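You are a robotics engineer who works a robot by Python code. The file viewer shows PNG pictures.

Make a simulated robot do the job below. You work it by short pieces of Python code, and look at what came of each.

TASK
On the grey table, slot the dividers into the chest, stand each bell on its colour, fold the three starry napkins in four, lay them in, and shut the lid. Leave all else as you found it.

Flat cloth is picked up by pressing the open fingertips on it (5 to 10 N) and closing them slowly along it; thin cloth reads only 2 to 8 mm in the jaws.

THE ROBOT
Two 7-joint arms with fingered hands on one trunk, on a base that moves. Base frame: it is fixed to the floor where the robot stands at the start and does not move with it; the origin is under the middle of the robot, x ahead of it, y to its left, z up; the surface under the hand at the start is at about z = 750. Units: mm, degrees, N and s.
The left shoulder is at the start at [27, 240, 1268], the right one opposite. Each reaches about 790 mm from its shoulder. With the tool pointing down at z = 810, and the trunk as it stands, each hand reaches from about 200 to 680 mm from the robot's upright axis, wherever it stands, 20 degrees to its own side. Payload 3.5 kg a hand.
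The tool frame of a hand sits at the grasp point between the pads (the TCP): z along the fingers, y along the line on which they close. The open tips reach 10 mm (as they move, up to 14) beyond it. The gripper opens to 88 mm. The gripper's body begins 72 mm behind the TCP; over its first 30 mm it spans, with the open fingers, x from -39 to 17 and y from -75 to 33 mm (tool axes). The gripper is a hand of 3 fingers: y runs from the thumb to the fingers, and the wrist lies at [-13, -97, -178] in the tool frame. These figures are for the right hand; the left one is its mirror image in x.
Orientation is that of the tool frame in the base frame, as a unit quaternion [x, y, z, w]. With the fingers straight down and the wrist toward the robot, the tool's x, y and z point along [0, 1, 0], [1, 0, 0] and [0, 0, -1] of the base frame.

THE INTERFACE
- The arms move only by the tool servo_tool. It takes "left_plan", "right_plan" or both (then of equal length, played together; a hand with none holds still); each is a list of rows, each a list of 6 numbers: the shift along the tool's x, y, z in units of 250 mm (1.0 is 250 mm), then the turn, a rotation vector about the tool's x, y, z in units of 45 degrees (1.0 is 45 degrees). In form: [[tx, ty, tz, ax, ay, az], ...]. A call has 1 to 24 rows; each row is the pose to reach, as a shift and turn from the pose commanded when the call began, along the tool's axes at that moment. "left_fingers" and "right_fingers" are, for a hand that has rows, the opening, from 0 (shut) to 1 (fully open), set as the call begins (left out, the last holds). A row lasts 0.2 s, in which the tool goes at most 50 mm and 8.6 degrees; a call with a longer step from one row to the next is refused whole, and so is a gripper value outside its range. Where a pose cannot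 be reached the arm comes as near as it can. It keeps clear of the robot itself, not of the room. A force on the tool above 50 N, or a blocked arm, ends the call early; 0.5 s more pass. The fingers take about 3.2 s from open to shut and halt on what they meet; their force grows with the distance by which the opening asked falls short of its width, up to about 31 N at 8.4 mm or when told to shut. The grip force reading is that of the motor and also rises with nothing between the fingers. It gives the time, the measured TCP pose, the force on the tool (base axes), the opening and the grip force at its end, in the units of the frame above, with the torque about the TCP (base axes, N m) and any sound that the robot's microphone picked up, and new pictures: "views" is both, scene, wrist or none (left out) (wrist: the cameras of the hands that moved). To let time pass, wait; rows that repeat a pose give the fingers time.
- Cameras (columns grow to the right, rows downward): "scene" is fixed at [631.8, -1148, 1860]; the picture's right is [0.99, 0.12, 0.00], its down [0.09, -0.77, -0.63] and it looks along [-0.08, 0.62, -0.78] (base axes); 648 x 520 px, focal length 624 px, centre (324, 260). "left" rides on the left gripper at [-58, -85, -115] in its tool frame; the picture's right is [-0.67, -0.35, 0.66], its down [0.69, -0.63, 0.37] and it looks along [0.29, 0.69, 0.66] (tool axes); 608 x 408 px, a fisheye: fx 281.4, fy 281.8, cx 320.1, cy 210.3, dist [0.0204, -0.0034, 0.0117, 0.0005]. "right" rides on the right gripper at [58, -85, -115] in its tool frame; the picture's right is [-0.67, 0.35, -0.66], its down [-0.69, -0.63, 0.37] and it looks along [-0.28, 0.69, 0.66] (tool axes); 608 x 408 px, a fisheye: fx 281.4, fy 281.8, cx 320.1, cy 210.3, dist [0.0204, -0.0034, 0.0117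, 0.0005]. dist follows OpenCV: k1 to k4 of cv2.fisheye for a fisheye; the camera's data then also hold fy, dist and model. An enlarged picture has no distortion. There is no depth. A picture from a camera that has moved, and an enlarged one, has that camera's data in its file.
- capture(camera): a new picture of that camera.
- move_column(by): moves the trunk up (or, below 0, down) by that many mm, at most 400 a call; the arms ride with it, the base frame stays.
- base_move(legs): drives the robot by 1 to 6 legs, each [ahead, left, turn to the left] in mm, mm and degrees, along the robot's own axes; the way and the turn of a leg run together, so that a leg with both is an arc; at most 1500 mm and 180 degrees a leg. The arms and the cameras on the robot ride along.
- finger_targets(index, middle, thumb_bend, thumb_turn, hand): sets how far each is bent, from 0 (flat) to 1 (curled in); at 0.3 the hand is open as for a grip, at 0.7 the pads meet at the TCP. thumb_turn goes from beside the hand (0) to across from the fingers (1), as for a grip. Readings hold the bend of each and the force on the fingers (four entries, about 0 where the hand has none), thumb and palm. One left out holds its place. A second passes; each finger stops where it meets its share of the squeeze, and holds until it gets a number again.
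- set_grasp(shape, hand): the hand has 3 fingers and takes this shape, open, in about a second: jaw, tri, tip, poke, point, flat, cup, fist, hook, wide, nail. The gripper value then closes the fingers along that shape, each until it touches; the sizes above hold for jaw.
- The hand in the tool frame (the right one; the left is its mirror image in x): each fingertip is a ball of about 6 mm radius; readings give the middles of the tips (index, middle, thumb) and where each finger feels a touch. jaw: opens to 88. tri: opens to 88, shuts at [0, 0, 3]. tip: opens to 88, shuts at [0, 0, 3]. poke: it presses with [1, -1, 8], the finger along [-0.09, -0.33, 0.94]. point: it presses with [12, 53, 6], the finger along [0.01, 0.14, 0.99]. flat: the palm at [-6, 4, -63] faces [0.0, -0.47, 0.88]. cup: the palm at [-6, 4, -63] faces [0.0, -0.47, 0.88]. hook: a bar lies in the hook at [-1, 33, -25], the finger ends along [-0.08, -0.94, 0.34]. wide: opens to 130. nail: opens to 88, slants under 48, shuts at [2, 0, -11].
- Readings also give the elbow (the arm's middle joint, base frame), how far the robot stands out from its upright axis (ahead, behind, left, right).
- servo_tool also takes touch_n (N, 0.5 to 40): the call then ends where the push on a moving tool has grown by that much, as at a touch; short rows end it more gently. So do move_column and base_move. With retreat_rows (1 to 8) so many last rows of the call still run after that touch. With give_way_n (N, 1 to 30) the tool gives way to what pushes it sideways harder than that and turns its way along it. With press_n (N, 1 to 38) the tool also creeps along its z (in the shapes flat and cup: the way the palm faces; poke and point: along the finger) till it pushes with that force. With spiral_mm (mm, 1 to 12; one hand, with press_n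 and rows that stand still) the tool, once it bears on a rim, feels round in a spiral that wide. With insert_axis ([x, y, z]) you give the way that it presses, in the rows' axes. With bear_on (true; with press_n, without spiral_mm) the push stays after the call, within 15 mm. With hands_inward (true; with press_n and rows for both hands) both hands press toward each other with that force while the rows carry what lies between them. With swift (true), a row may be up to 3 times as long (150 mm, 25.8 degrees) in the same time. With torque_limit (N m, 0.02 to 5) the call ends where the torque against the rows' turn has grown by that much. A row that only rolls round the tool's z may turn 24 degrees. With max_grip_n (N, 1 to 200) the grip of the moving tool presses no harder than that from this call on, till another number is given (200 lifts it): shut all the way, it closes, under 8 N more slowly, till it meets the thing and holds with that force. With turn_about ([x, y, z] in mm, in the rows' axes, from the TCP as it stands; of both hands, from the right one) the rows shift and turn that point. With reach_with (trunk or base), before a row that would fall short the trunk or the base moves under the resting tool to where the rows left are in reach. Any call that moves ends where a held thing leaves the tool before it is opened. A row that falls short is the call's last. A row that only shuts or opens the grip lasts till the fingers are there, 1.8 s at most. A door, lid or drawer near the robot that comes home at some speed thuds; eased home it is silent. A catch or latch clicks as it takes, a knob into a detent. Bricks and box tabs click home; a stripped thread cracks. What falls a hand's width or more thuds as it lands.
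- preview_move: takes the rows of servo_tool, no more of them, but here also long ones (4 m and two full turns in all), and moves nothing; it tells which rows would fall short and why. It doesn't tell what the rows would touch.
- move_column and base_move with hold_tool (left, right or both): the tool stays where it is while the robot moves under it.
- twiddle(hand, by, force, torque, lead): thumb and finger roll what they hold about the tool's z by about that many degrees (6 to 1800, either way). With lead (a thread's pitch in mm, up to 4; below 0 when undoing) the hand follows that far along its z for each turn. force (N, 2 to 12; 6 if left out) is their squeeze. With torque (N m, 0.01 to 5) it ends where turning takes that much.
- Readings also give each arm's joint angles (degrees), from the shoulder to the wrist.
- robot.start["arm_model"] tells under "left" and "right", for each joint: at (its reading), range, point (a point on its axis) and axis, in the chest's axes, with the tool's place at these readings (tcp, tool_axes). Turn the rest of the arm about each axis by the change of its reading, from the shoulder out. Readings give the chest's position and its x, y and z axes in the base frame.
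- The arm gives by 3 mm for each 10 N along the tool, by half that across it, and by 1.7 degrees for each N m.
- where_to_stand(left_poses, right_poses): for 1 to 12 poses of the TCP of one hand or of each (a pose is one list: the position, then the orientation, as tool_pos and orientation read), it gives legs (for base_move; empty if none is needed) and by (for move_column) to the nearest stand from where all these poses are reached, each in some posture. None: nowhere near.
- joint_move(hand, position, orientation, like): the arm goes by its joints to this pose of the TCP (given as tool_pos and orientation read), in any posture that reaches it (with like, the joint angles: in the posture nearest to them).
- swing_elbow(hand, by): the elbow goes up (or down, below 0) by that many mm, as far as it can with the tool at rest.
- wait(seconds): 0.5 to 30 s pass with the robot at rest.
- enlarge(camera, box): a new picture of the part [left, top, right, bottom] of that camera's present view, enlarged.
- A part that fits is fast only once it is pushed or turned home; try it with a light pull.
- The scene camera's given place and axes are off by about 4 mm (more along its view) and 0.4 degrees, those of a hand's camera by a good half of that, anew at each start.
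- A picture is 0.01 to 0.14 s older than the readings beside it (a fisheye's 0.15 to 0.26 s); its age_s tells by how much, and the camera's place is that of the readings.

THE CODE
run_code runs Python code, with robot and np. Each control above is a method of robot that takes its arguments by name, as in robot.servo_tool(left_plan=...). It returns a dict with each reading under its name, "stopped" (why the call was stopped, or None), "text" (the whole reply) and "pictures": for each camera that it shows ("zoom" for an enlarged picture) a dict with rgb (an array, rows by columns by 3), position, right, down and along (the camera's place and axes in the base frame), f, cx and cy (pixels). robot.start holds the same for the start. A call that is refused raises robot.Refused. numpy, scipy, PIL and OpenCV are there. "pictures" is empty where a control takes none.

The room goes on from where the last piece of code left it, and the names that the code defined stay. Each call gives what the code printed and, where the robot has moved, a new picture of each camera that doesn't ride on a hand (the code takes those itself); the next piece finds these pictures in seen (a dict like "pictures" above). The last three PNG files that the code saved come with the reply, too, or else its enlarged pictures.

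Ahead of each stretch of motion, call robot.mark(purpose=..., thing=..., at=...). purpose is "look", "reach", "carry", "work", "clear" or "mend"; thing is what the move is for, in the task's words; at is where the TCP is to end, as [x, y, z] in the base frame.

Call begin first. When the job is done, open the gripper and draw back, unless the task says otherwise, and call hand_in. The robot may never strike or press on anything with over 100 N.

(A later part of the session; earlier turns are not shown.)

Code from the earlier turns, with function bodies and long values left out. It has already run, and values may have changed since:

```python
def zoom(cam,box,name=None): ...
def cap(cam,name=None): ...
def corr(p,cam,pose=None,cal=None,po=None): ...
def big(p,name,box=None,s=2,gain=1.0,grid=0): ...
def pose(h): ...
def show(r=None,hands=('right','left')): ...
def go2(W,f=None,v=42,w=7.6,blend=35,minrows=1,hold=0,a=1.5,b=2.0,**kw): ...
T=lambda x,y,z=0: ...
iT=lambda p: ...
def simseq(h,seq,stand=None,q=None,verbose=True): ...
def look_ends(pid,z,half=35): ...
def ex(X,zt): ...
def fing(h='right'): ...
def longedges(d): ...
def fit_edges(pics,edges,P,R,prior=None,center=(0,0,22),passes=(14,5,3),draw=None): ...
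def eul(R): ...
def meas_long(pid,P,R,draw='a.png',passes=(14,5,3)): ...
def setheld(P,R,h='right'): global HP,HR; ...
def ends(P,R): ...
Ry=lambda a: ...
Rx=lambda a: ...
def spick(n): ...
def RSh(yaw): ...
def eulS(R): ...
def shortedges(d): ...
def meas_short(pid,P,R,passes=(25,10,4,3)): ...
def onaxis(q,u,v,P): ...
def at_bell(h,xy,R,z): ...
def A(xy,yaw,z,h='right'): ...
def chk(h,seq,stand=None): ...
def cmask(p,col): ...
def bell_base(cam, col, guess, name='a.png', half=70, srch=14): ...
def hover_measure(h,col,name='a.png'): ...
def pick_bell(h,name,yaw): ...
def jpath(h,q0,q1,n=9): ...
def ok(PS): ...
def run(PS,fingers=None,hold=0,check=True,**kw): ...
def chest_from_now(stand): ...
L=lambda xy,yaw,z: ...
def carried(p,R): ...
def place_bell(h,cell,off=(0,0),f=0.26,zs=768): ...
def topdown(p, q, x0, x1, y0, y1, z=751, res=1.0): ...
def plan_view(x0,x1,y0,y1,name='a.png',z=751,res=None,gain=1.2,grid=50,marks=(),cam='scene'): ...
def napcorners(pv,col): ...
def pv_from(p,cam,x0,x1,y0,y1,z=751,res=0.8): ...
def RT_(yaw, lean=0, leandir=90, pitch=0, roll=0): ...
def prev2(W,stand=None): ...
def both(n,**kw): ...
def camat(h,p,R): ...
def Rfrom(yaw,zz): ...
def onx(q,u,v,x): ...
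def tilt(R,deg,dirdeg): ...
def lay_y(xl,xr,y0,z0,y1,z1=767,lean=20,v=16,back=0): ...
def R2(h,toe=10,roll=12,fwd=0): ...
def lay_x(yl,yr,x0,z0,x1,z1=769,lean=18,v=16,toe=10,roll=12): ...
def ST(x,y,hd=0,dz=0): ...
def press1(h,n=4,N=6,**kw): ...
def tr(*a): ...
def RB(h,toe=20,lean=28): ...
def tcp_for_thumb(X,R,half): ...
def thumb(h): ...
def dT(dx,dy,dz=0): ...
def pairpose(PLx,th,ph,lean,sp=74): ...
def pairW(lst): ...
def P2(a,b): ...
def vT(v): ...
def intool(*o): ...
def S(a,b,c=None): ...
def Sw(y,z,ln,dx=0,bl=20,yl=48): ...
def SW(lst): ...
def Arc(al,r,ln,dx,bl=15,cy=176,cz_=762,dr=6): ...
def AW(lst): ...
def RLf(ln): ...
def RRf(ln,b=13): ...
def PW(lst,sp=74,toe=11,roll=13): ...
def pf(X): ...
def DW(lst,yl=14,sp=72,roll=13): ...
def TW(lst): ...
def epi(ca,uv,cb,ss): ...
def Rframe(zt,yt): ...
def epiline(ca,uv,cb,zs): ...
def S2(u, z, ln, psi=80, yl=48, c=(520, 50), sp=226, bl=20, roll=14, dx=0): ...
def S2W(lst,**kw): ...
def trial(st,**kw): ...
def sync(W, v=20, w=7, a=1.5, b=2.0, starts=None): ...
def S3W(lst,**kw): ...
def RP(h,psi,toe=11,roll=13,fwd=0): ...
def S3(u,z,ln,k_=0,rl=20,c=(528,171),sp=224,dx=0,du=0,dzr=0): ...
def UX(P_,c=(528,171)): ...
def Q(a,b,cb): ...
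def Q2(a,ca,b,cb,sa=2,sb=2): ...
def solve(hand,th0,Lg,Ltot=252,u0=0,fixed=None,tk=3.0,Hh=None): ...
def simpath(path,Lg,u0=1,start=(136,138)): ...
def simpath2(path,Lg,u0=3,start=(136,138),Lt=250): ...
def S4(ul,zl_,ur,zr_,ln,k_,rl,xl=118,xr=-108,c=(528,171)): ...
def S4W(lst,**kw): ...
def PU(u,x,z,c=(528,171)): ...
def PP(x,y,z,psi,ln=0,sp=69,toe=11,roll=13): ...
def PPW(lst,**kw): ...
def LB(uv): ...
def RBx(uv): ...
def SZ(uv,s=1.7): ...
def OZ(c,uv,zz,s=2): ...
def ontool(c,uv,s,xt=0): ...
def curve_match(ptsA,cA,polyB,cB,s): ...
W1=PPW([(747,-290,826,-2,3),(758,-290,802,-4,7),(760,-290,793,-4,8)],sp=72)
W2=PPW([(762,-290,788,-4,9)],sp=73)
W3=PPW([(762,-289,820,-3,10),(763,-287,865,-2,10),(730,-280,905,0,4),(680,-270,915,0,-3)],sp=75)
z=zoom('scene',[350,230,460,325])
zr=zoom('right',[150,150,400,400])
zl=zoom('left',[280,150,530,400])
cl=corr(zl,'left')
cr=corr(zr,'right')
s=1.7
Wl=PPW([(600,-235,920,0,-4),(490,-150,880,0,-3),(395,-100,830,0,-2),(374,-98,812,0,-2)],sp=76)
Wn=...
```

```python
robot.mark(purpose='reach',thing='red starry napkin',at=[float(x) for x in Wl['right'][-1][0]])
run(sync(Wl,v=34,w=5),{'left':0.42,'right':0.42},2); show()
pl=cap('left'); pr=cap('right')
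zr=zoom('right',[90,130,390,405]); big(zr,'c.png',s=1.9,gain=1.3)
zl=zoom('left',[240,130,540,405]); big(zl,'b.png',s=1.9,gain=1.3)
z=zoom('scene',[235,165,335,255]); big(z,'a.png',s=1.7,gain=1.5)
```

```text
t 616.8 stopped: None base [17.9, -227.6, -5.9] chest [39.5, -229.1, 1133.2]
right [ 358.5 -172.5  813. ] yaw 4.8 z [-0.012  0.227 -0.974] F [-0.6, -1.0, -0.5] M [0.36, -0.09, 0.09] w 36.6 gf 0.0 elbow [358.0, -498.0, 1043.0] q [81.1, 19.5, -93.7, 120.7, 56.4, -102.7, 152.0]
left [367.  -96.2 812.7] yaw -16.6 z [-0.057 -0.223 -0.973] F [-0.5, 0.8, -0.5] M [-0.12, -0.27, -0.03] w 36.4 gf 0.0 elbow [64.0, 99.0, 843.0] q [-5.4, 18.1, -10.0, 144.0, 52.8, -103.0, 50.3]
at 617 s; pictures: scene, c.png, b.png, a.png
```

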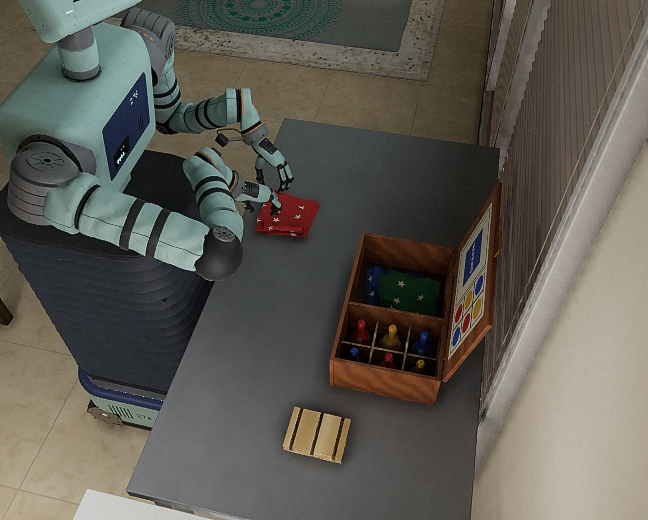

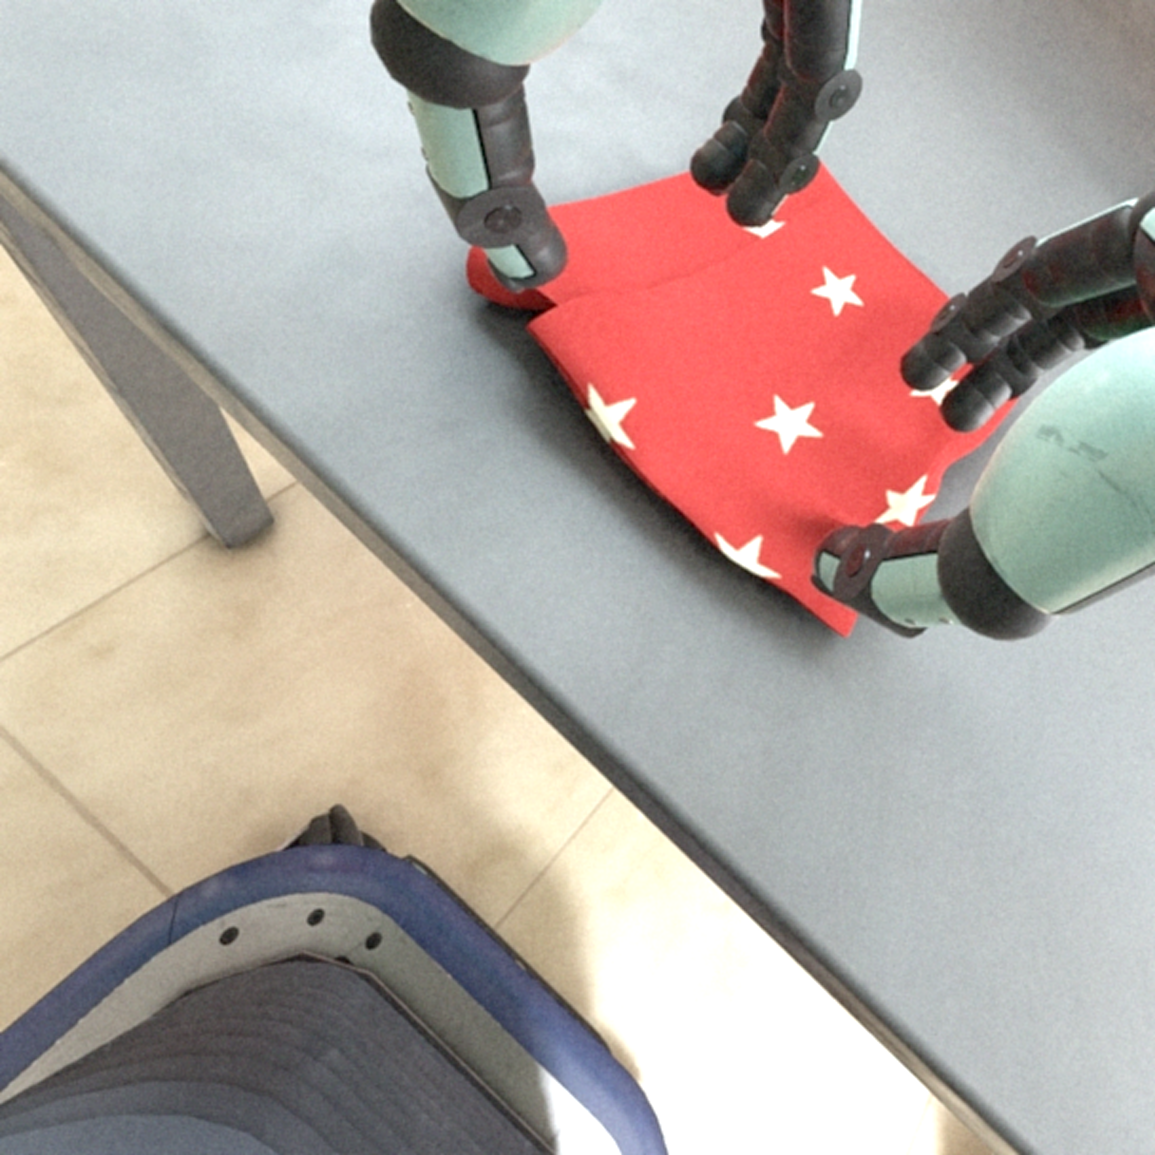

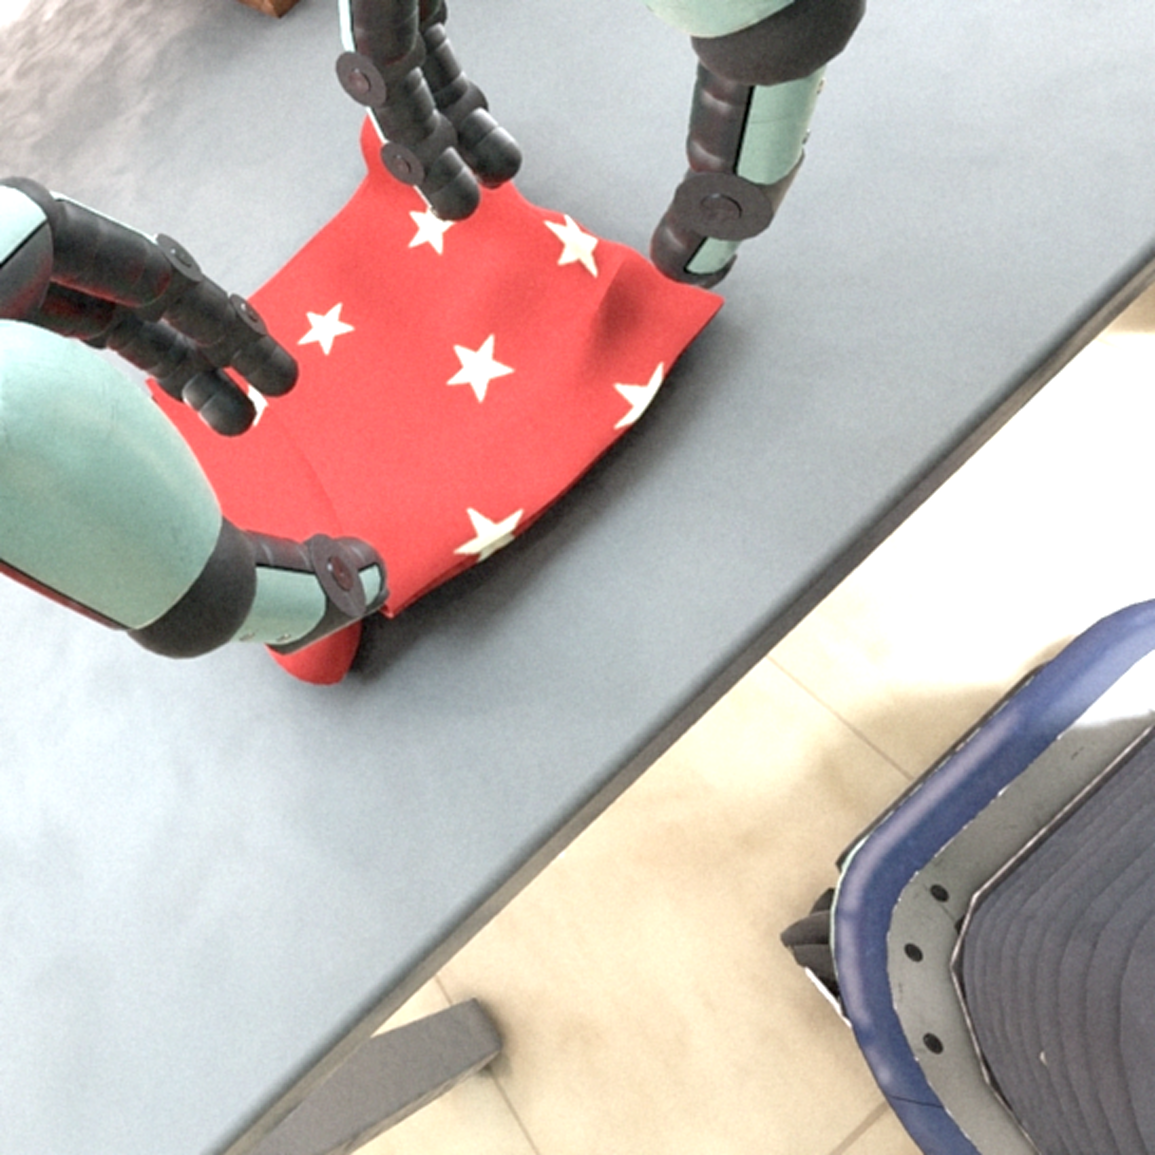

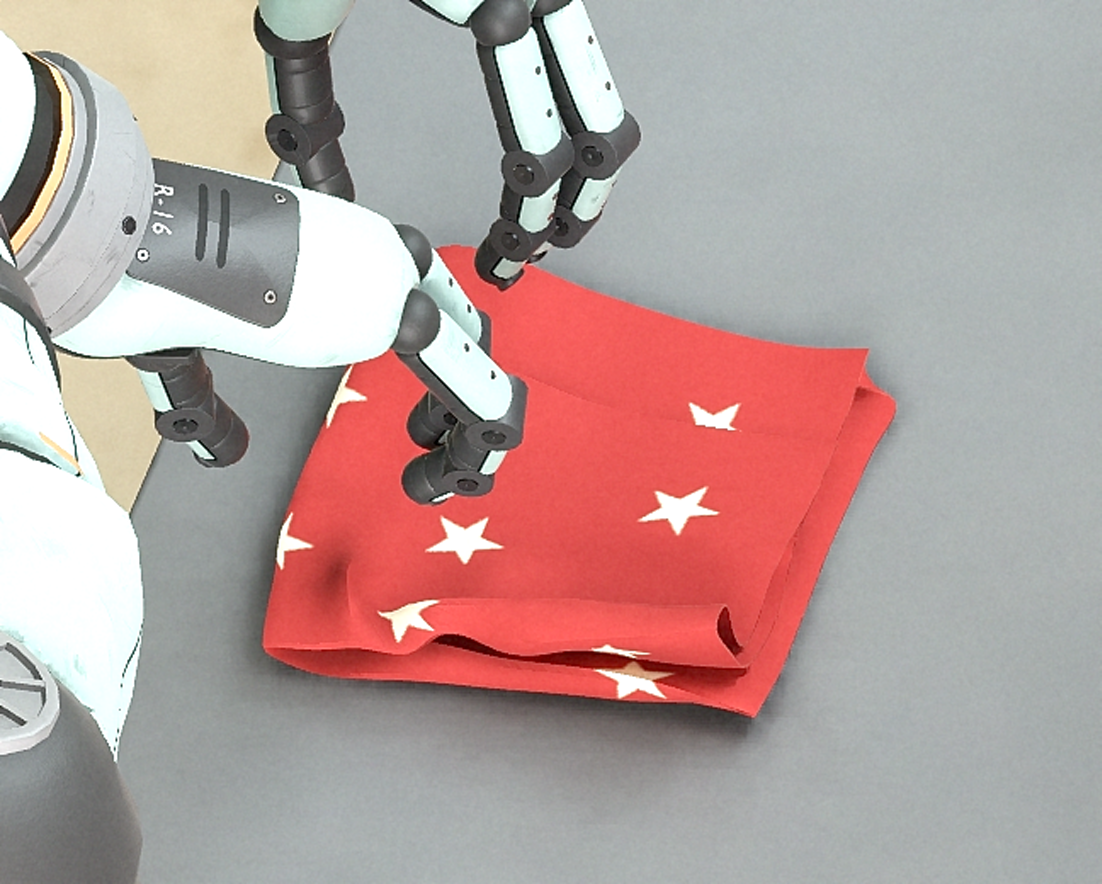

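```python
cl=corr(zl,'left'); cr=corr(zr,'right'); cz=corr(z,'scene'); s=1.9
for nm,a,b in (('star L',(490,537),(606,418)),('star M',(643,400),(747,559)),('star mid2',(480,369),(790,423)),('star R2',(575,243),(906,503)),('star far',(326,330),(838,291)),('outer left end',(391,615),(528,324)),('right end',(724,298),(848,637)),('inner left',(325,684),(468,262))):
    print(nm,tr((cl,a[0]/s,a[1]/s),(cr,b[0]/s,b[1]/s)))
print('lower outline via L',[OZ(cl,uv,756,s) for uv in ((440,586),(520,535),(600,462),(680,362))])
print('lower outline via R',[OZ(cr,uv,756,s) for uv in ((560,375),(640,480),(720,553),(790,598))])
print('inner crease',[OZ(cr,uv,756,s) for uv in ((490,298),(520,308),(545,309))], [OZ(cl,uv,756,s) for uv in ((352,665),(360,630))])
for nm,uv in (('2nd far-left',(868,349)),('bottom far-left',(895,400)),('bottom right',(756,716)),('top right',(746,668)),('top-layer left',(640,412)),('2nd left',(640,303)),('top corner',(838,438))): print(nm,OZ(cz,uv,754,1.7))
```

```text
star L (array([356., -78., 765.]), [0.7, 0.7])
star M (array([ 357., -126.,  760.]), [0.4, 0.4])
star mid2 (array([ 396., -109.,  754.]), [0.4, 0.4])
star R2 (array([ 394., -148.,  769.]), [0.6, 0.6])
star far (array([446., -88., 754.]), [0.3, 0.3])
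outer left end (array([357., -50., 770.]), [0.5, 0.5])
right end (array([ 361., -158.,  759.]), [0.7, 0.7])
inner left (array([358., -28., 768.]), [0.3, 0.3])
lower outline via L [[360.4, -61.3, 756.0], [356.0, -83.5, 756.0], [355.3, -109.0, 756.0], [359.1, -140.0, 756.0]]
lower outline via R [[358.8, -59.9, 756.0], [353.7, -93.4, 756.0], [354.3, -120.2, 756.0], [358.3, -140.9, 756.0]]
inner crease [[360.6, -33.0, 756.0], [364.1, -39.2, 756.0], [368.6, -42.8, 756.0]] [[361.4, -32.8, 756.0], [366.2, -39.4, 756.0]]
2nd far-left [479.0, -22.9, 754.0]
bottom far-left [489.7, -38.8, 754.0]
bottom right [481.0, -148.3, 754.0]
top right [474.9, -133.9, 754.0]
top-layer left [428.3, -56.7, 754.0]
2nd left [418.7, -19.6, 754.0]
top corner [478.8, -54.7, 754.0]
at 617 s; pictures: none, as the robot has not moved
```

```python
for ln in (4,2,0):
    Wd={'left':[(T(373,-66,790),R2('left',11,13,ln*.3),10),(T(370,-69,766),R2('left',11,13,ln))],'right':[(T(373,-138,790),R2('right',11,13,ln*.3),10),(T(371,-139,766),R2('right',11,13,ln))]}
    t_=prev2({h:[(w[0],w[1]) for w in Wd[h]] for h in Wd}); print(ln,t_)
    if 'every row' in t_: break
robot.mark(purpose='reach',thing='red starry napkin',at=[float(x) for x in Wd['right'][-1][0]])
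go2(Wd,v=16,hold=1)
both(4,press_n=5.5); show()
z=zoom('scene',[240,175,330,250]); big(z,'a.png',s=1.6,gain=1.5)
zr=zoom('right',[150,130,350,350]); big(zr,'c.png',s=1.6,gain=1.3)
zl=zoom('left',[290,130,490,350]); big(zl,'b.png',s=1.6,gain=1.3)
print(iT(pose('left')[0]),iT(pose('right')[0]))
```

```text
4 every row is in reach
t 619.4 stopped: None base [17.9, -227.6, -5.9] chest [37.7, -229.4, 1133.4]
right [ 354.8 -174.3  763. ] yaw 5.4 z [ 0.087  0.221 -0.971] F [-1.6, -1.2, 5.1] M [0.31, -0.21, -0.09] w 37.0 gf 0.0 elbow [337.0, -498.0, 995.0] q [72.4, 16.8, -99.1, 115.5, 41.7, -103.4, 151.0]
left [ 360.6 -106.8  762.8] yaw -16.6 z [ 0.041 -0.226 -0.973] F [-0.7, -0.2, 7.7] M [0.4, 0.28, 0.22] w 36.8 gf 0.1 elbow [16.0, 99.0, 853.0] q [-13.9, 17.8, -16.2, 137.5, 34.8, -77.3, 36.4]
[369.486 -70.135 762.8  ] [ 370.478 -137.876  763.   ]
at 619 s; pictures: scene, a.png, c.png, b.png
```

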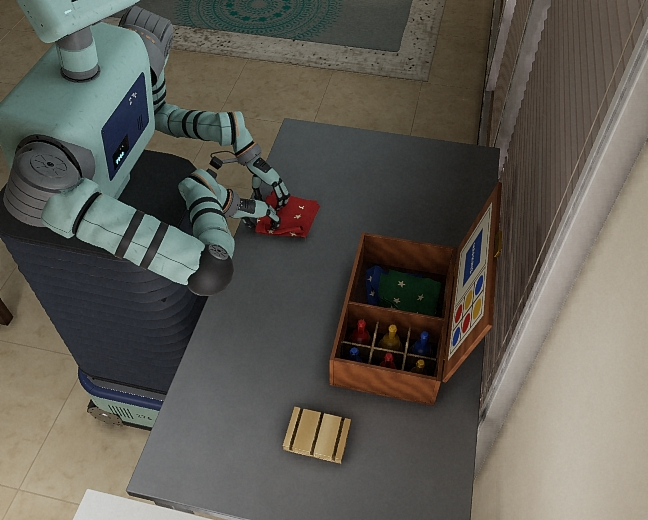

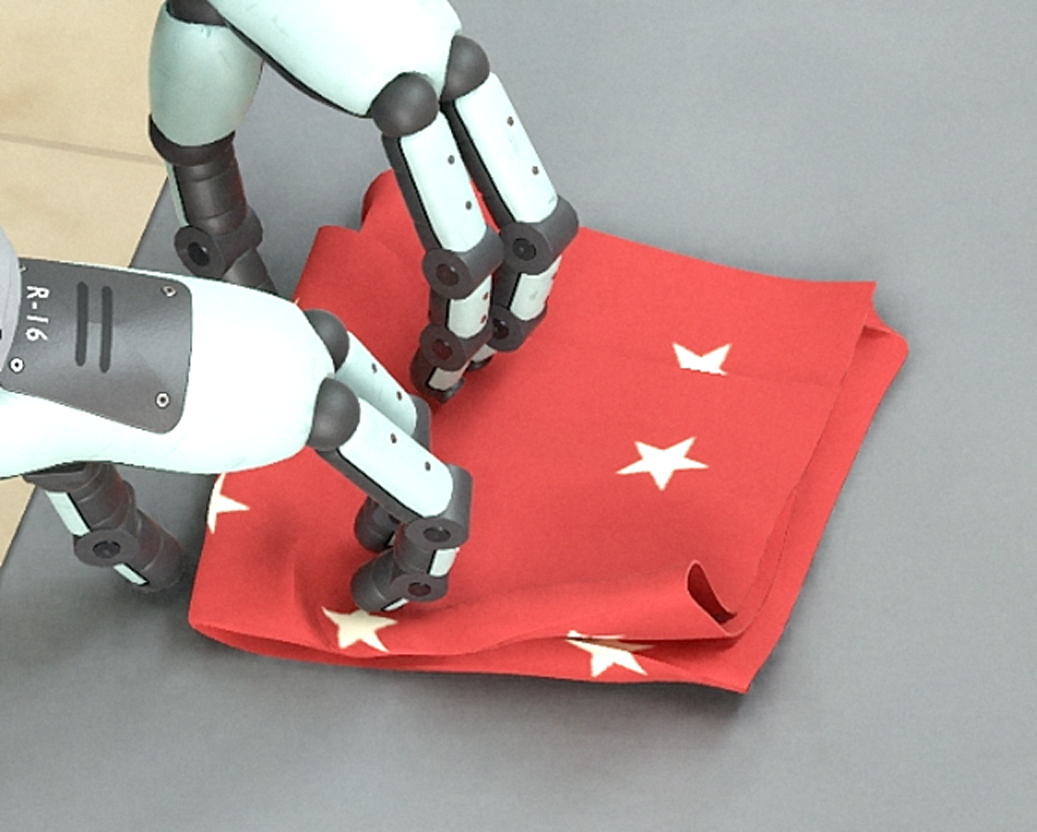

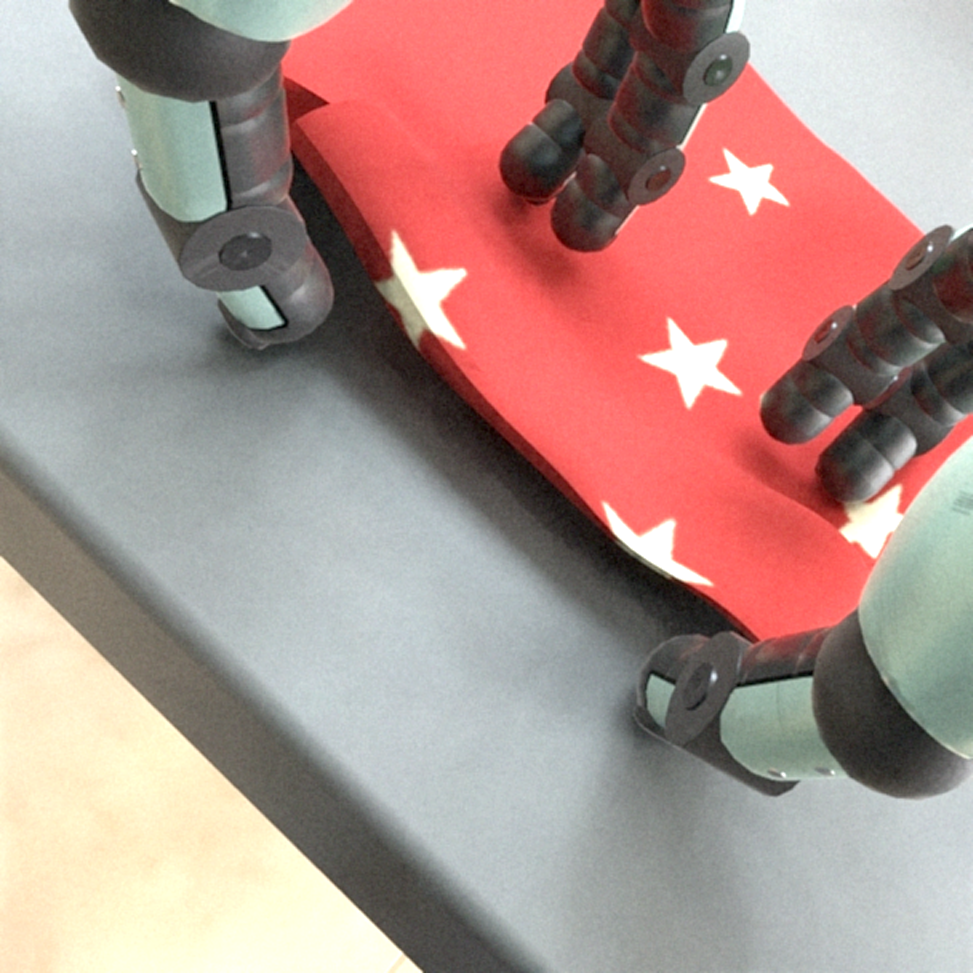

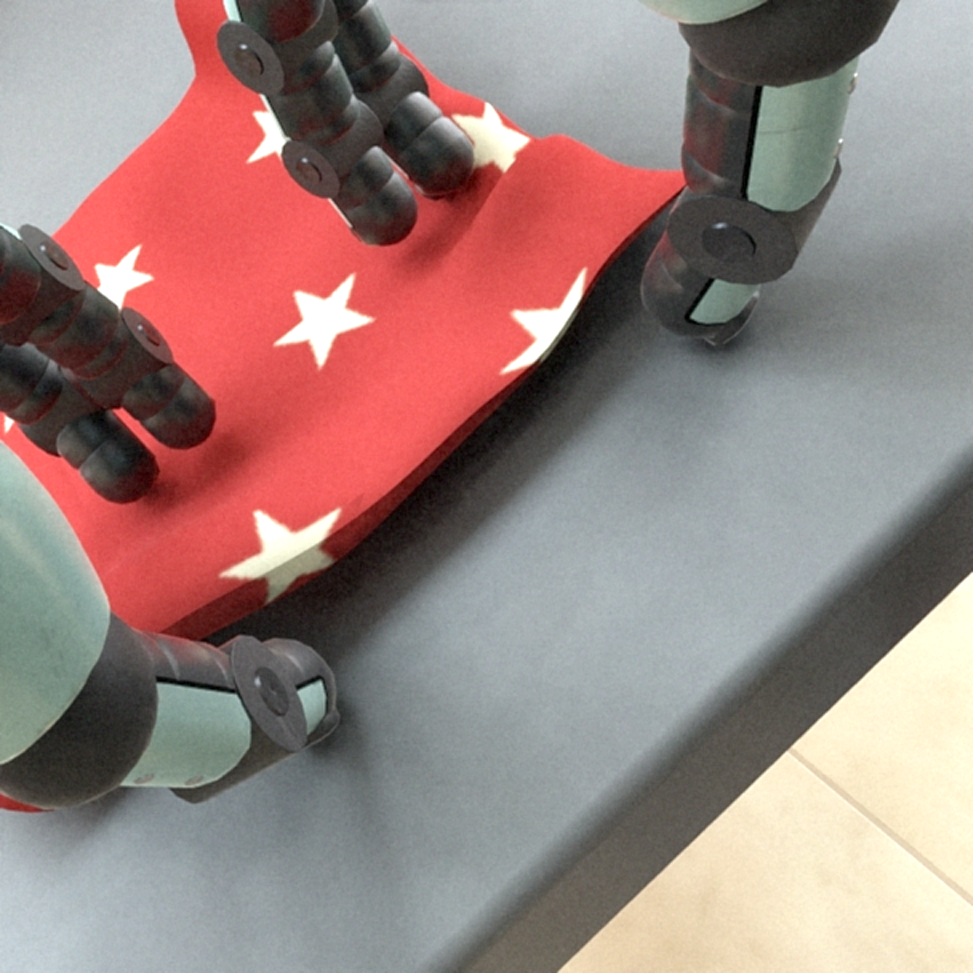

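```python
robot.mark(purpose='reach',thing='red starry napkin',at=[float(x) for x in pose('right')[0]])
both(8,press_n=6,left_fingers=0,right_fingers=0,max_grip_n=14)
show(); fing('left'); fing('right')
z=zoom('scene',[240,175,330,250]); big(z,'a.png',s=1.6,gain=1.5)
zr=zoom('right',[150,110,380,340]); big(zr,'c.png',s=1.6,gain=1.3)
zl=zoom('left',[260,130,490,360]); big(zl,'b.png',s=1.6,gain=1.3)
```

```text
t 623.0 stopped: None base [17.9, -227.6, -5.9] chest [37.7, -229.9, 1133.2]
right [ 355.5 -174.   761.7] yaw 5.3 z [ 0.092  0.221 -0.971] F [-0.7, -1.7, 6.8] M [0.32, -0.24, 0.0] w 0.0 gf 14.3 elbow [336.0, -497.0, 993.0] q [72.1, 16.7, -99.1, 115.2, 41.2, -103.4, 151.0]
left [ 361.2 -108.4  761.5] yaw -16.7 z [ 0.044 -0.231 -0.972] F [-2.2, -3.4, 6.6] M [0.14, -0.21, 0.11] w 0.0 gf 14.1 elbow [16.0, 98.0, 853.0] q [-14.0, 17.8, -16.3, 137.2, 34.4, -76.5, 36.2]
623.0 [[-5.1, 4.3, 3.9], [9.2, 3.9, 1.7], [-1.0, -7.5, 3.0]] [0.0, 0.0, 0.1, 0.0, 0.0, 0.0] [None, None, [5.0, -26.8, 9.3]] 14.1
623.0 [[10.0, 1.3, 3.0], [-9.8, 6.9, 2.2], [0.7, -8.4, 2.5]] [0.0, 0.0, 0.0, 0.0, 4.8, 0.1] [None, None, [-3.9, -10.7, 9.8]] 14.3
at 623 s; pictures: scene, a.png, c.png, b.png
```

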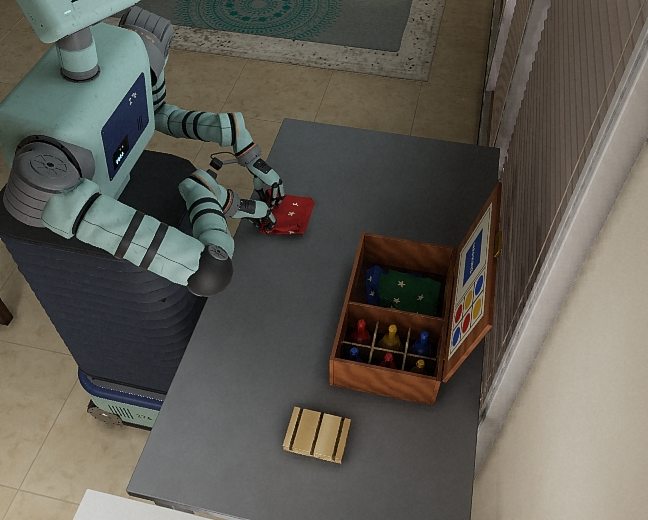

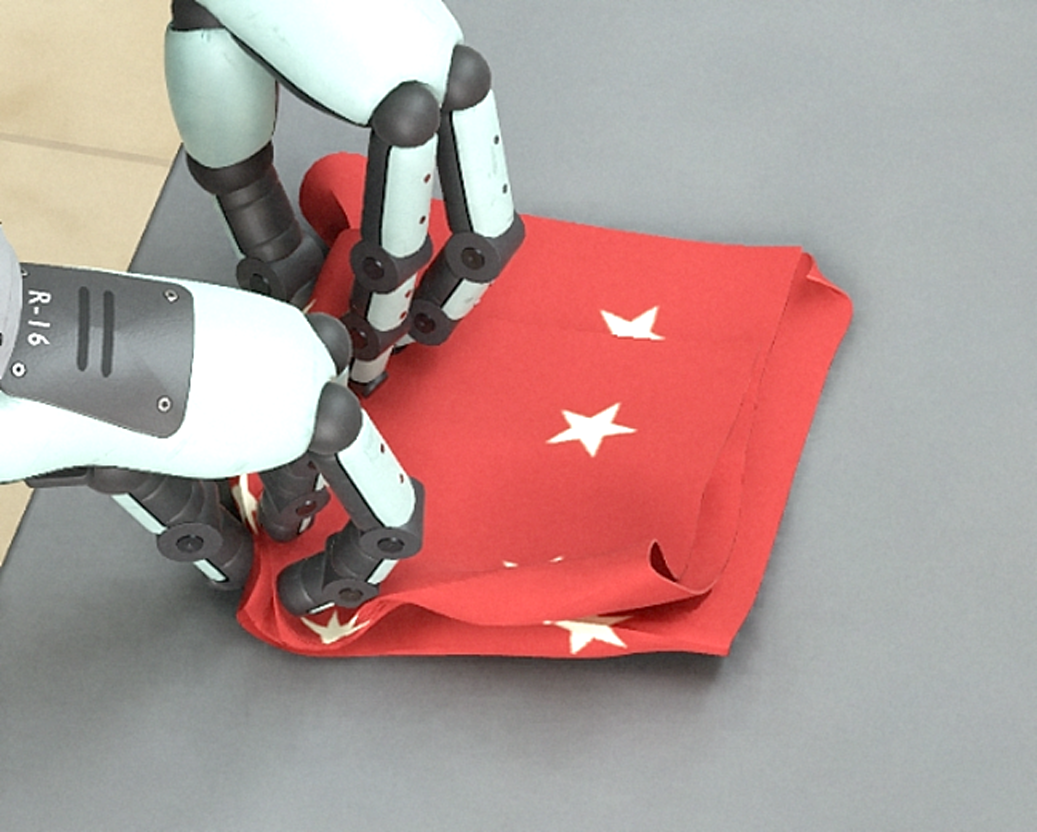

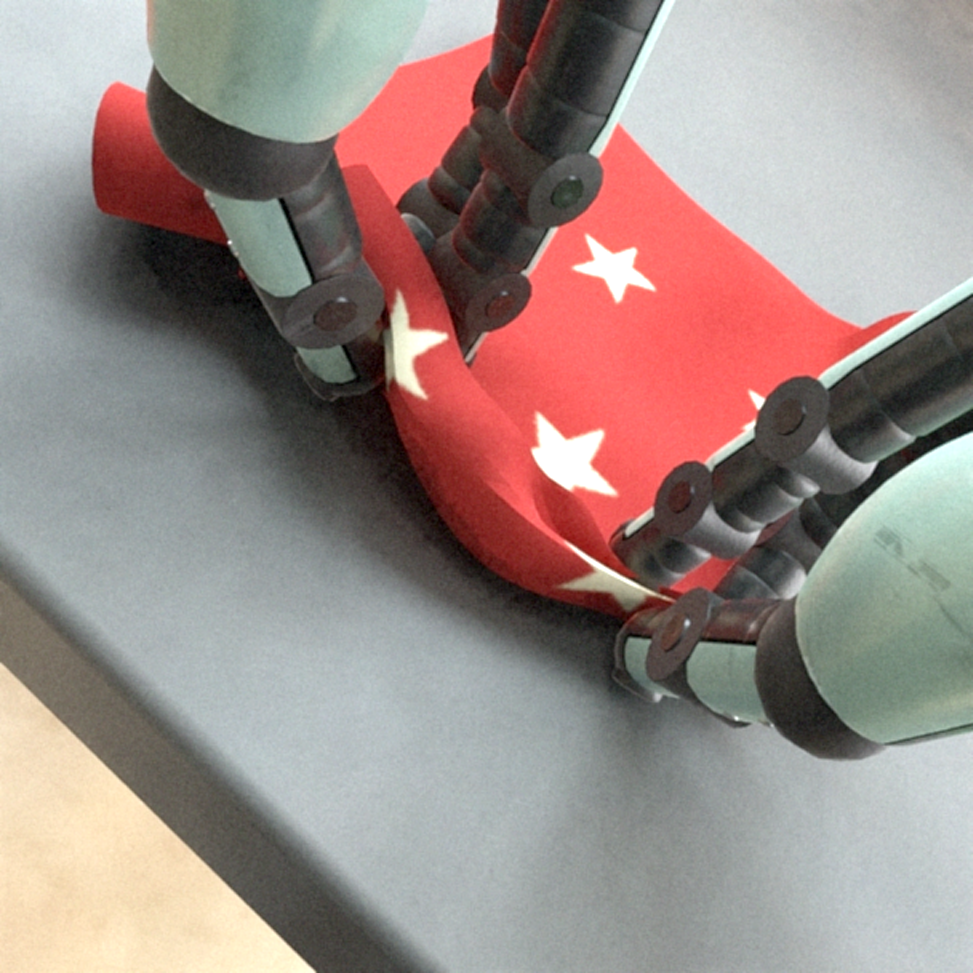

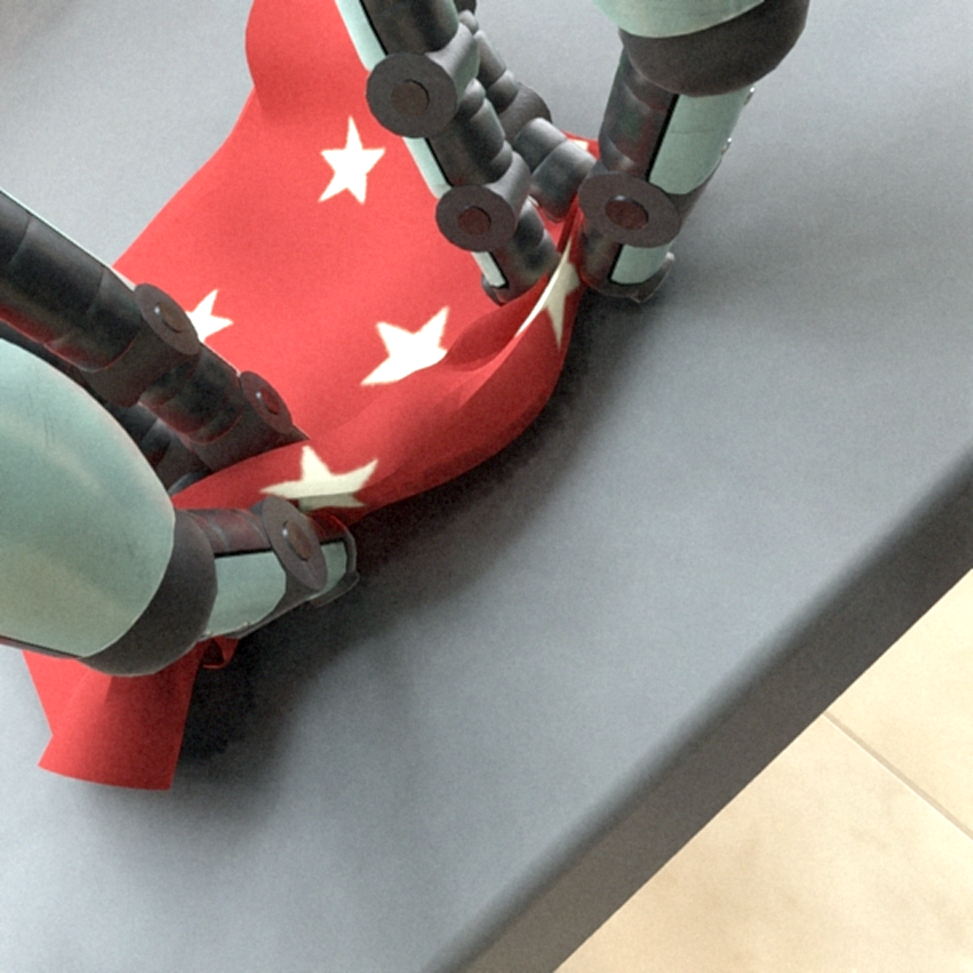

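```python
Wn=PPW([(382,-104,797,0,0),(416,-108,856,0,-3),(468,-132,918,0,-3),(565,-210,985,0,0),(660,-278,998,0,3),(715,-294,975,0,6)],sp=68)
PS=sync(Wn,v=23,w=4,a=2.5)
robot.mark(purpose='carry',thing='red starry napkin',at=[float(x) for x in Wn['right'][-1][0]])
run(PS,None,3); show(); fing('left'); fing('right')
pl=cap('left'); pr=cap('right')
z=zoom('scene',[360,205,460,315]); big(z,'a.png',s=1.7,gain=1.6)
zr=zoom('right',[110,110,380,380]); big(zr,'c.png',s=1.7,gain=1.5)
zl=zoom('left',[250,130,530,400]); big(zl,'b.png',s=1.7,gain=1.5)
```

```text
t 629.6 stopped: None base [17.9, -227.6, -5.9] chest [41.9, -230.9, 1133.3]
right [ 678.7 -398.5  975.8] yaw 5.1 z [ 0.124  0.212 -0.969] F [0.0, 0.7, -0.7] M [0.27, -0.01, 0.06] w 0.0 gf 13.5 elbow [330.0, -630.0, 1124.0] q [84.1, 48.5, -64.3, 81.0, 78.0, -59.9, 65.2]
left [ 684.8 -331.7  974.9] yaw -16.8 z [ 0.079 -0.235 -0.969] F [-0.6, -0.5, 0.8] M [-0.22, -0.03, 0.04] w 0.0 gf 14.3 elbow [398.0, -52.0, 1027.0] q [74.2, 12.0, -27.5, 67.9, 51.9, -85.6, 61.9]
629.6 [[-5.1, 4.3, 3.9], [9.2, 3.9, 1.7], [-1.0, -7.5, 3.0]] [0.0, 0.0, 0.0, 0.0, 0.0, 0.1] [None, None, [5.0, -26.8, 9.3]] 14.3
629.6 [[4.4, 4.8, 4.4], [-8.7, 6.2, 2.9], [-2.9, -7.8, 3.2]] [0.1, 0.0, 0.0, 0.0, 0.0, 0.0] [None, None, [-3.9, -10.7, 9.8]] 13.5
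at 631 s; pictures: scene, a.png, c.png, b.png
```

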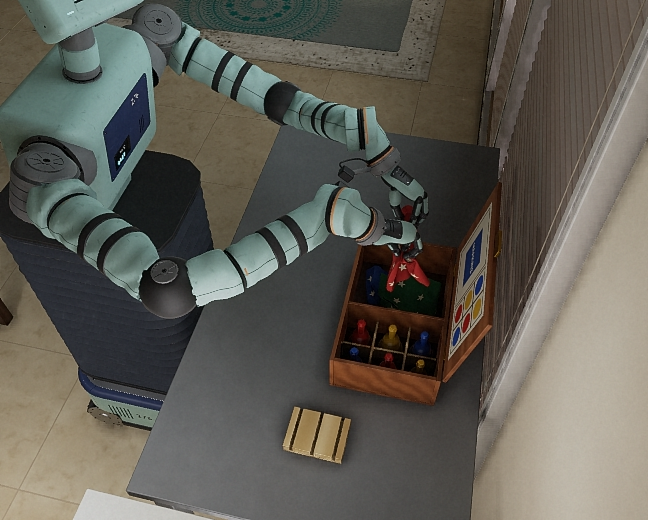

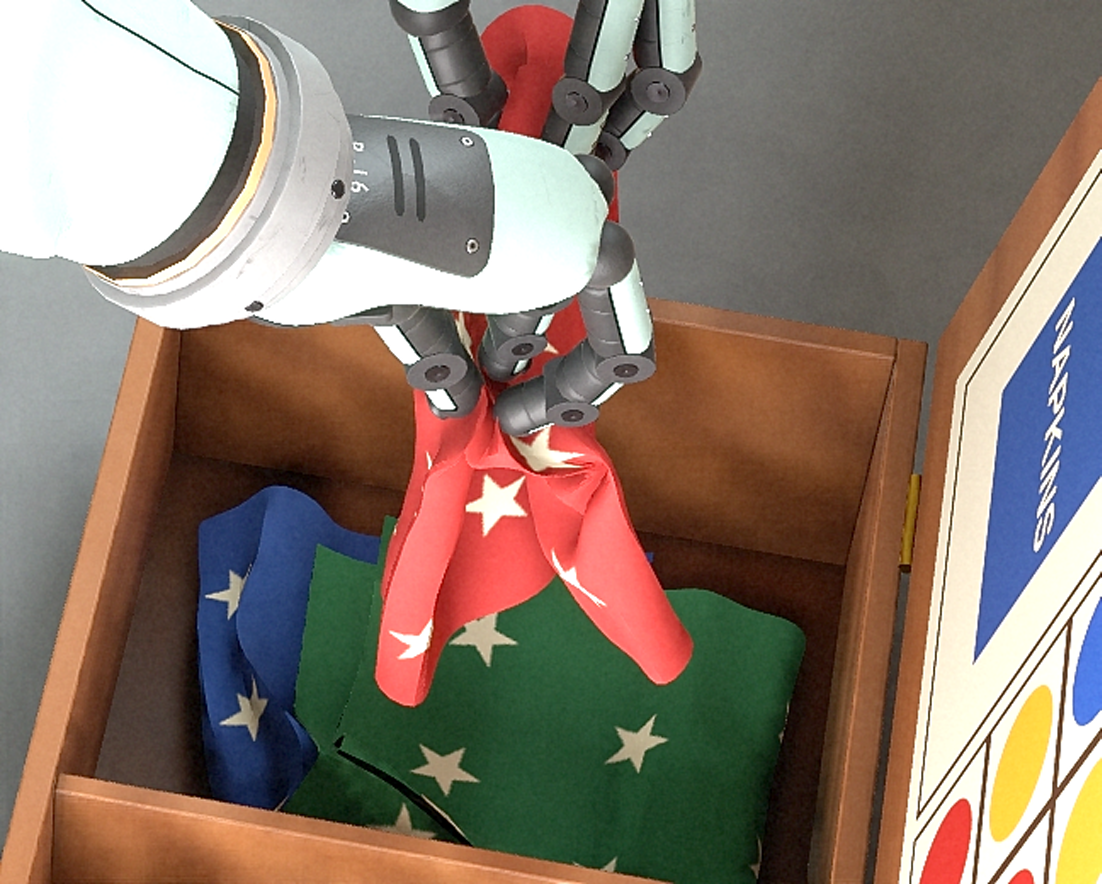

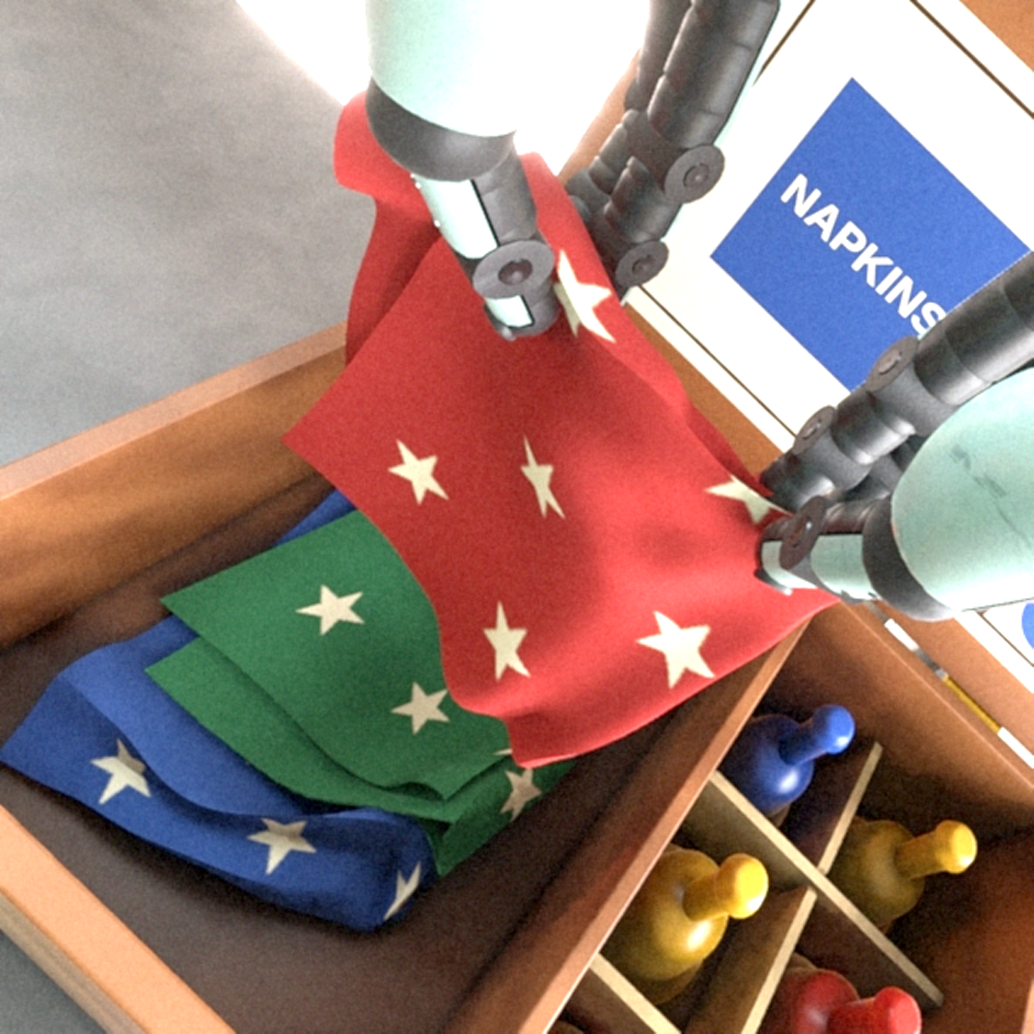

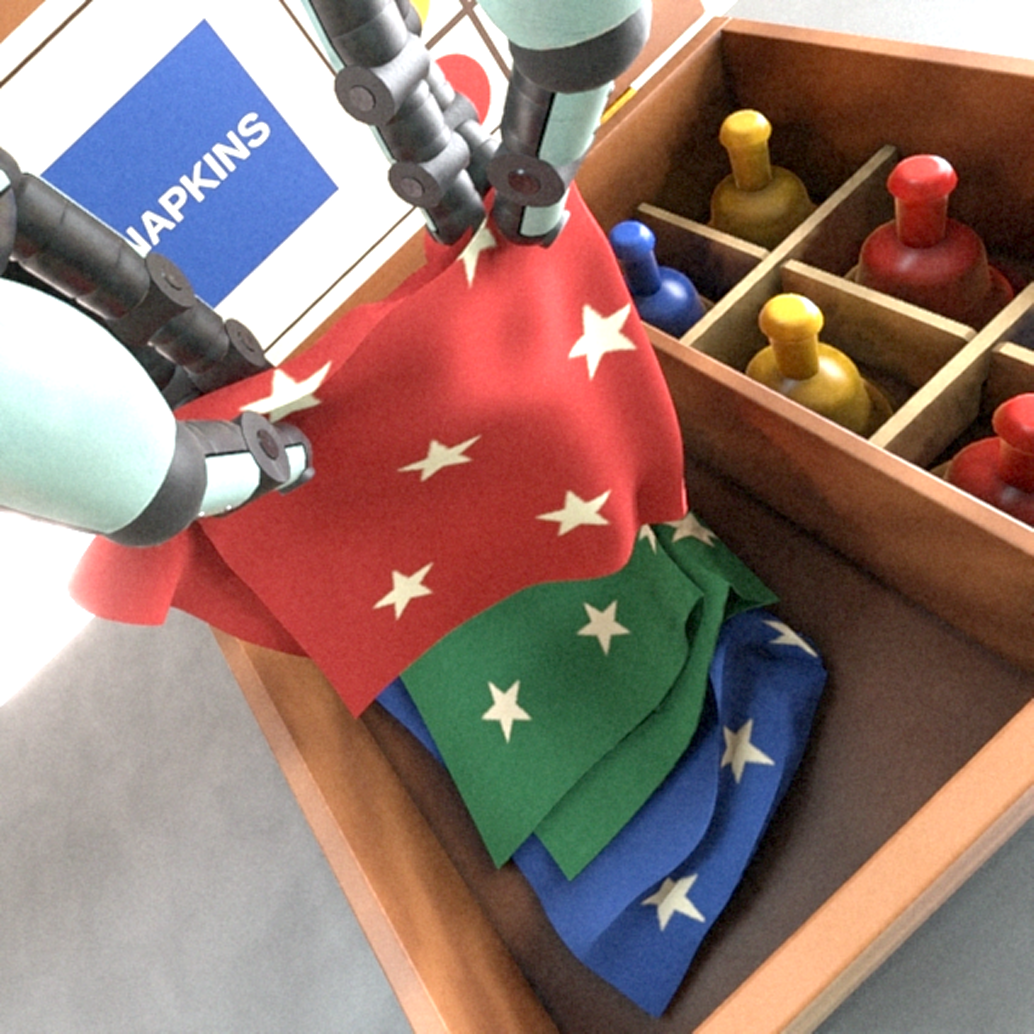

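```python
cl=corr(zl,'left'); cr=corr(zr,'right'); cz=corr(z,'scene'); s=1.7
for nm,a,b in (('near-left corner',(358,718),(281,439)),('star L',(405,589),(418,472)),('star M',(576,513),(505,643)),('star up',(440,458),(540,476)),('star R',(604,338),(677,648)),('near right',(687,512),(515,763)),('inner crease',(163,624),(336,182))):
    print(nm,tr((cl,a[0]/s,a[1]/s),(cr,b[0]/s,b[1]/s)))
print('near loop corner',tr((cz,415/s,705/s),(cr,530/s,768/s)))
for nm,uv in (('far loop corner',(665,683)),('far loop corner2',(692,650)),('far r3 star',(572,577))):
    print(nm,[OZ(cz,uv,zz,1.7) for zz in (865,875,885,900,915)])
print('inner left edge',[OZ(cl,(300,655),zz,1.7) for zz in (880,900,920)],[OZ(cr,(346,350),zz,1.7) for zz in (880,900,920)])
print(iT(pose('left')[0]),iT(pose('right')[0]))
```

```text
near-left corner (array([ 704., -220.,  872.]), [2.1, 2.1])
star L (array([ 710., -255.,  896.]), [1.0, 1.0])
star M (array([ 698., -301.,  887.]), [0.5, 0.5])
star up (array([ 702., -283.,  942.]), [0.0, 0.0])
star R (array([ 702., -329.,  930.]), [0.0, 0.0])
near right (array([ 690., -323.,  862.]), [0.4, 0.4])
inner crease (array([ 697., -223.,  971.]), [0.6, 0.6])
near loop corner (array([ 705., -327.,  838.]), [4.9, 4.9])
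far loop corner [[769.0, -323.2, 865.0], [768.8, -330.7, 875.0], [768.5, -338.3, 885.0], [768.2, -349.6, 900.0], [767.8, -361.0, 915.0]]
far loop corner2 [[774.3, -311.6, 865.0], [774.0, -319.3, 875.0], [773.7, -327.0, 885.0], [773.2, -338.5, 900.0], [772.8, -350.0, 915.0]]
far r3 star [[742.2, -295.4, 865.0], [742.2, -303.3, 875.0], [742.3, -311.1, 885.0], [742.3, -322.9, 900.0], [742.3, -334.7, 915.0]]
inner left edge [[727.0, -217.2, 880.0], [715.5, -222.7, 900.0], [704.0, -228.3, 920.0]] [[727.9, -209.4, 880.0], [716.2, -219.2, 900.0], [704.4, -229.0, 920.0]]
[ 714.587 -261.422  974.9  ] [ 715.21  -328.497  975.8  ]
at 631 s; pictures: none, as the robot has not moved
```

```python
Wl=PPW([(733,-294,940,0,10),(760,-294,912,0,16),(792,-294,899,0,23),(784,-293,889,0,23),(757,-292,879,0,20),(730,-291,863,0,15),(708,-290,843,0,9)],sp=68)
robot.mark(purpose='carry',thing='red starry napkin',at=[float(x) for x in Wl['right'][-1][0]])
run(sync(Wl,v=14,w=4),None,2)
show()
pl=cap('left'); pr=cap('right')
z=zoom('scene',[360,230,460,325]); big(z,'a.png',s=1.7,gain=1.7)
zr=zoom('right',[130,110,380,380]); big(zr,'c.png',s=1.7,gain=1.6)
zl=zoom('left',[250,130,530,400]); big(zl,'b.png',s=1.7,gain=1.6)
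```

```text
t 635.1 stopped: None base [17.9, -227.6, -5.9] chest [41.8, -231.0, 1132.6]
right [ 671.5 -392.8  843. ] yaw 5.0 z [ 0.175  0.207 -0.962] F [0.7, 3.6, -0.4] M [0.28, -0.08, -0.07] w 0.0 gf 14.3 elbow [316.0, -621.0, 1040.0] q [69.3, 41.7, -64.2, 78.2, 53.9, -47.2, 68.5]
left [ 679.3 -324.6  842.4] yaw -16.7 z [ 0.134 -0.234 -0.963] F [-1.3, -3.0, -0.1] M [-0.05, -0.21, 0.16] w 0.0 gf 14.2 elbow [366.0, -37.0, 963.0] q [61.5, 10.9, -34.6, 65.3, 36.1, -64.6, 57.6]
at 635 s; pictures: scene, a.png, c.png, b.png
```

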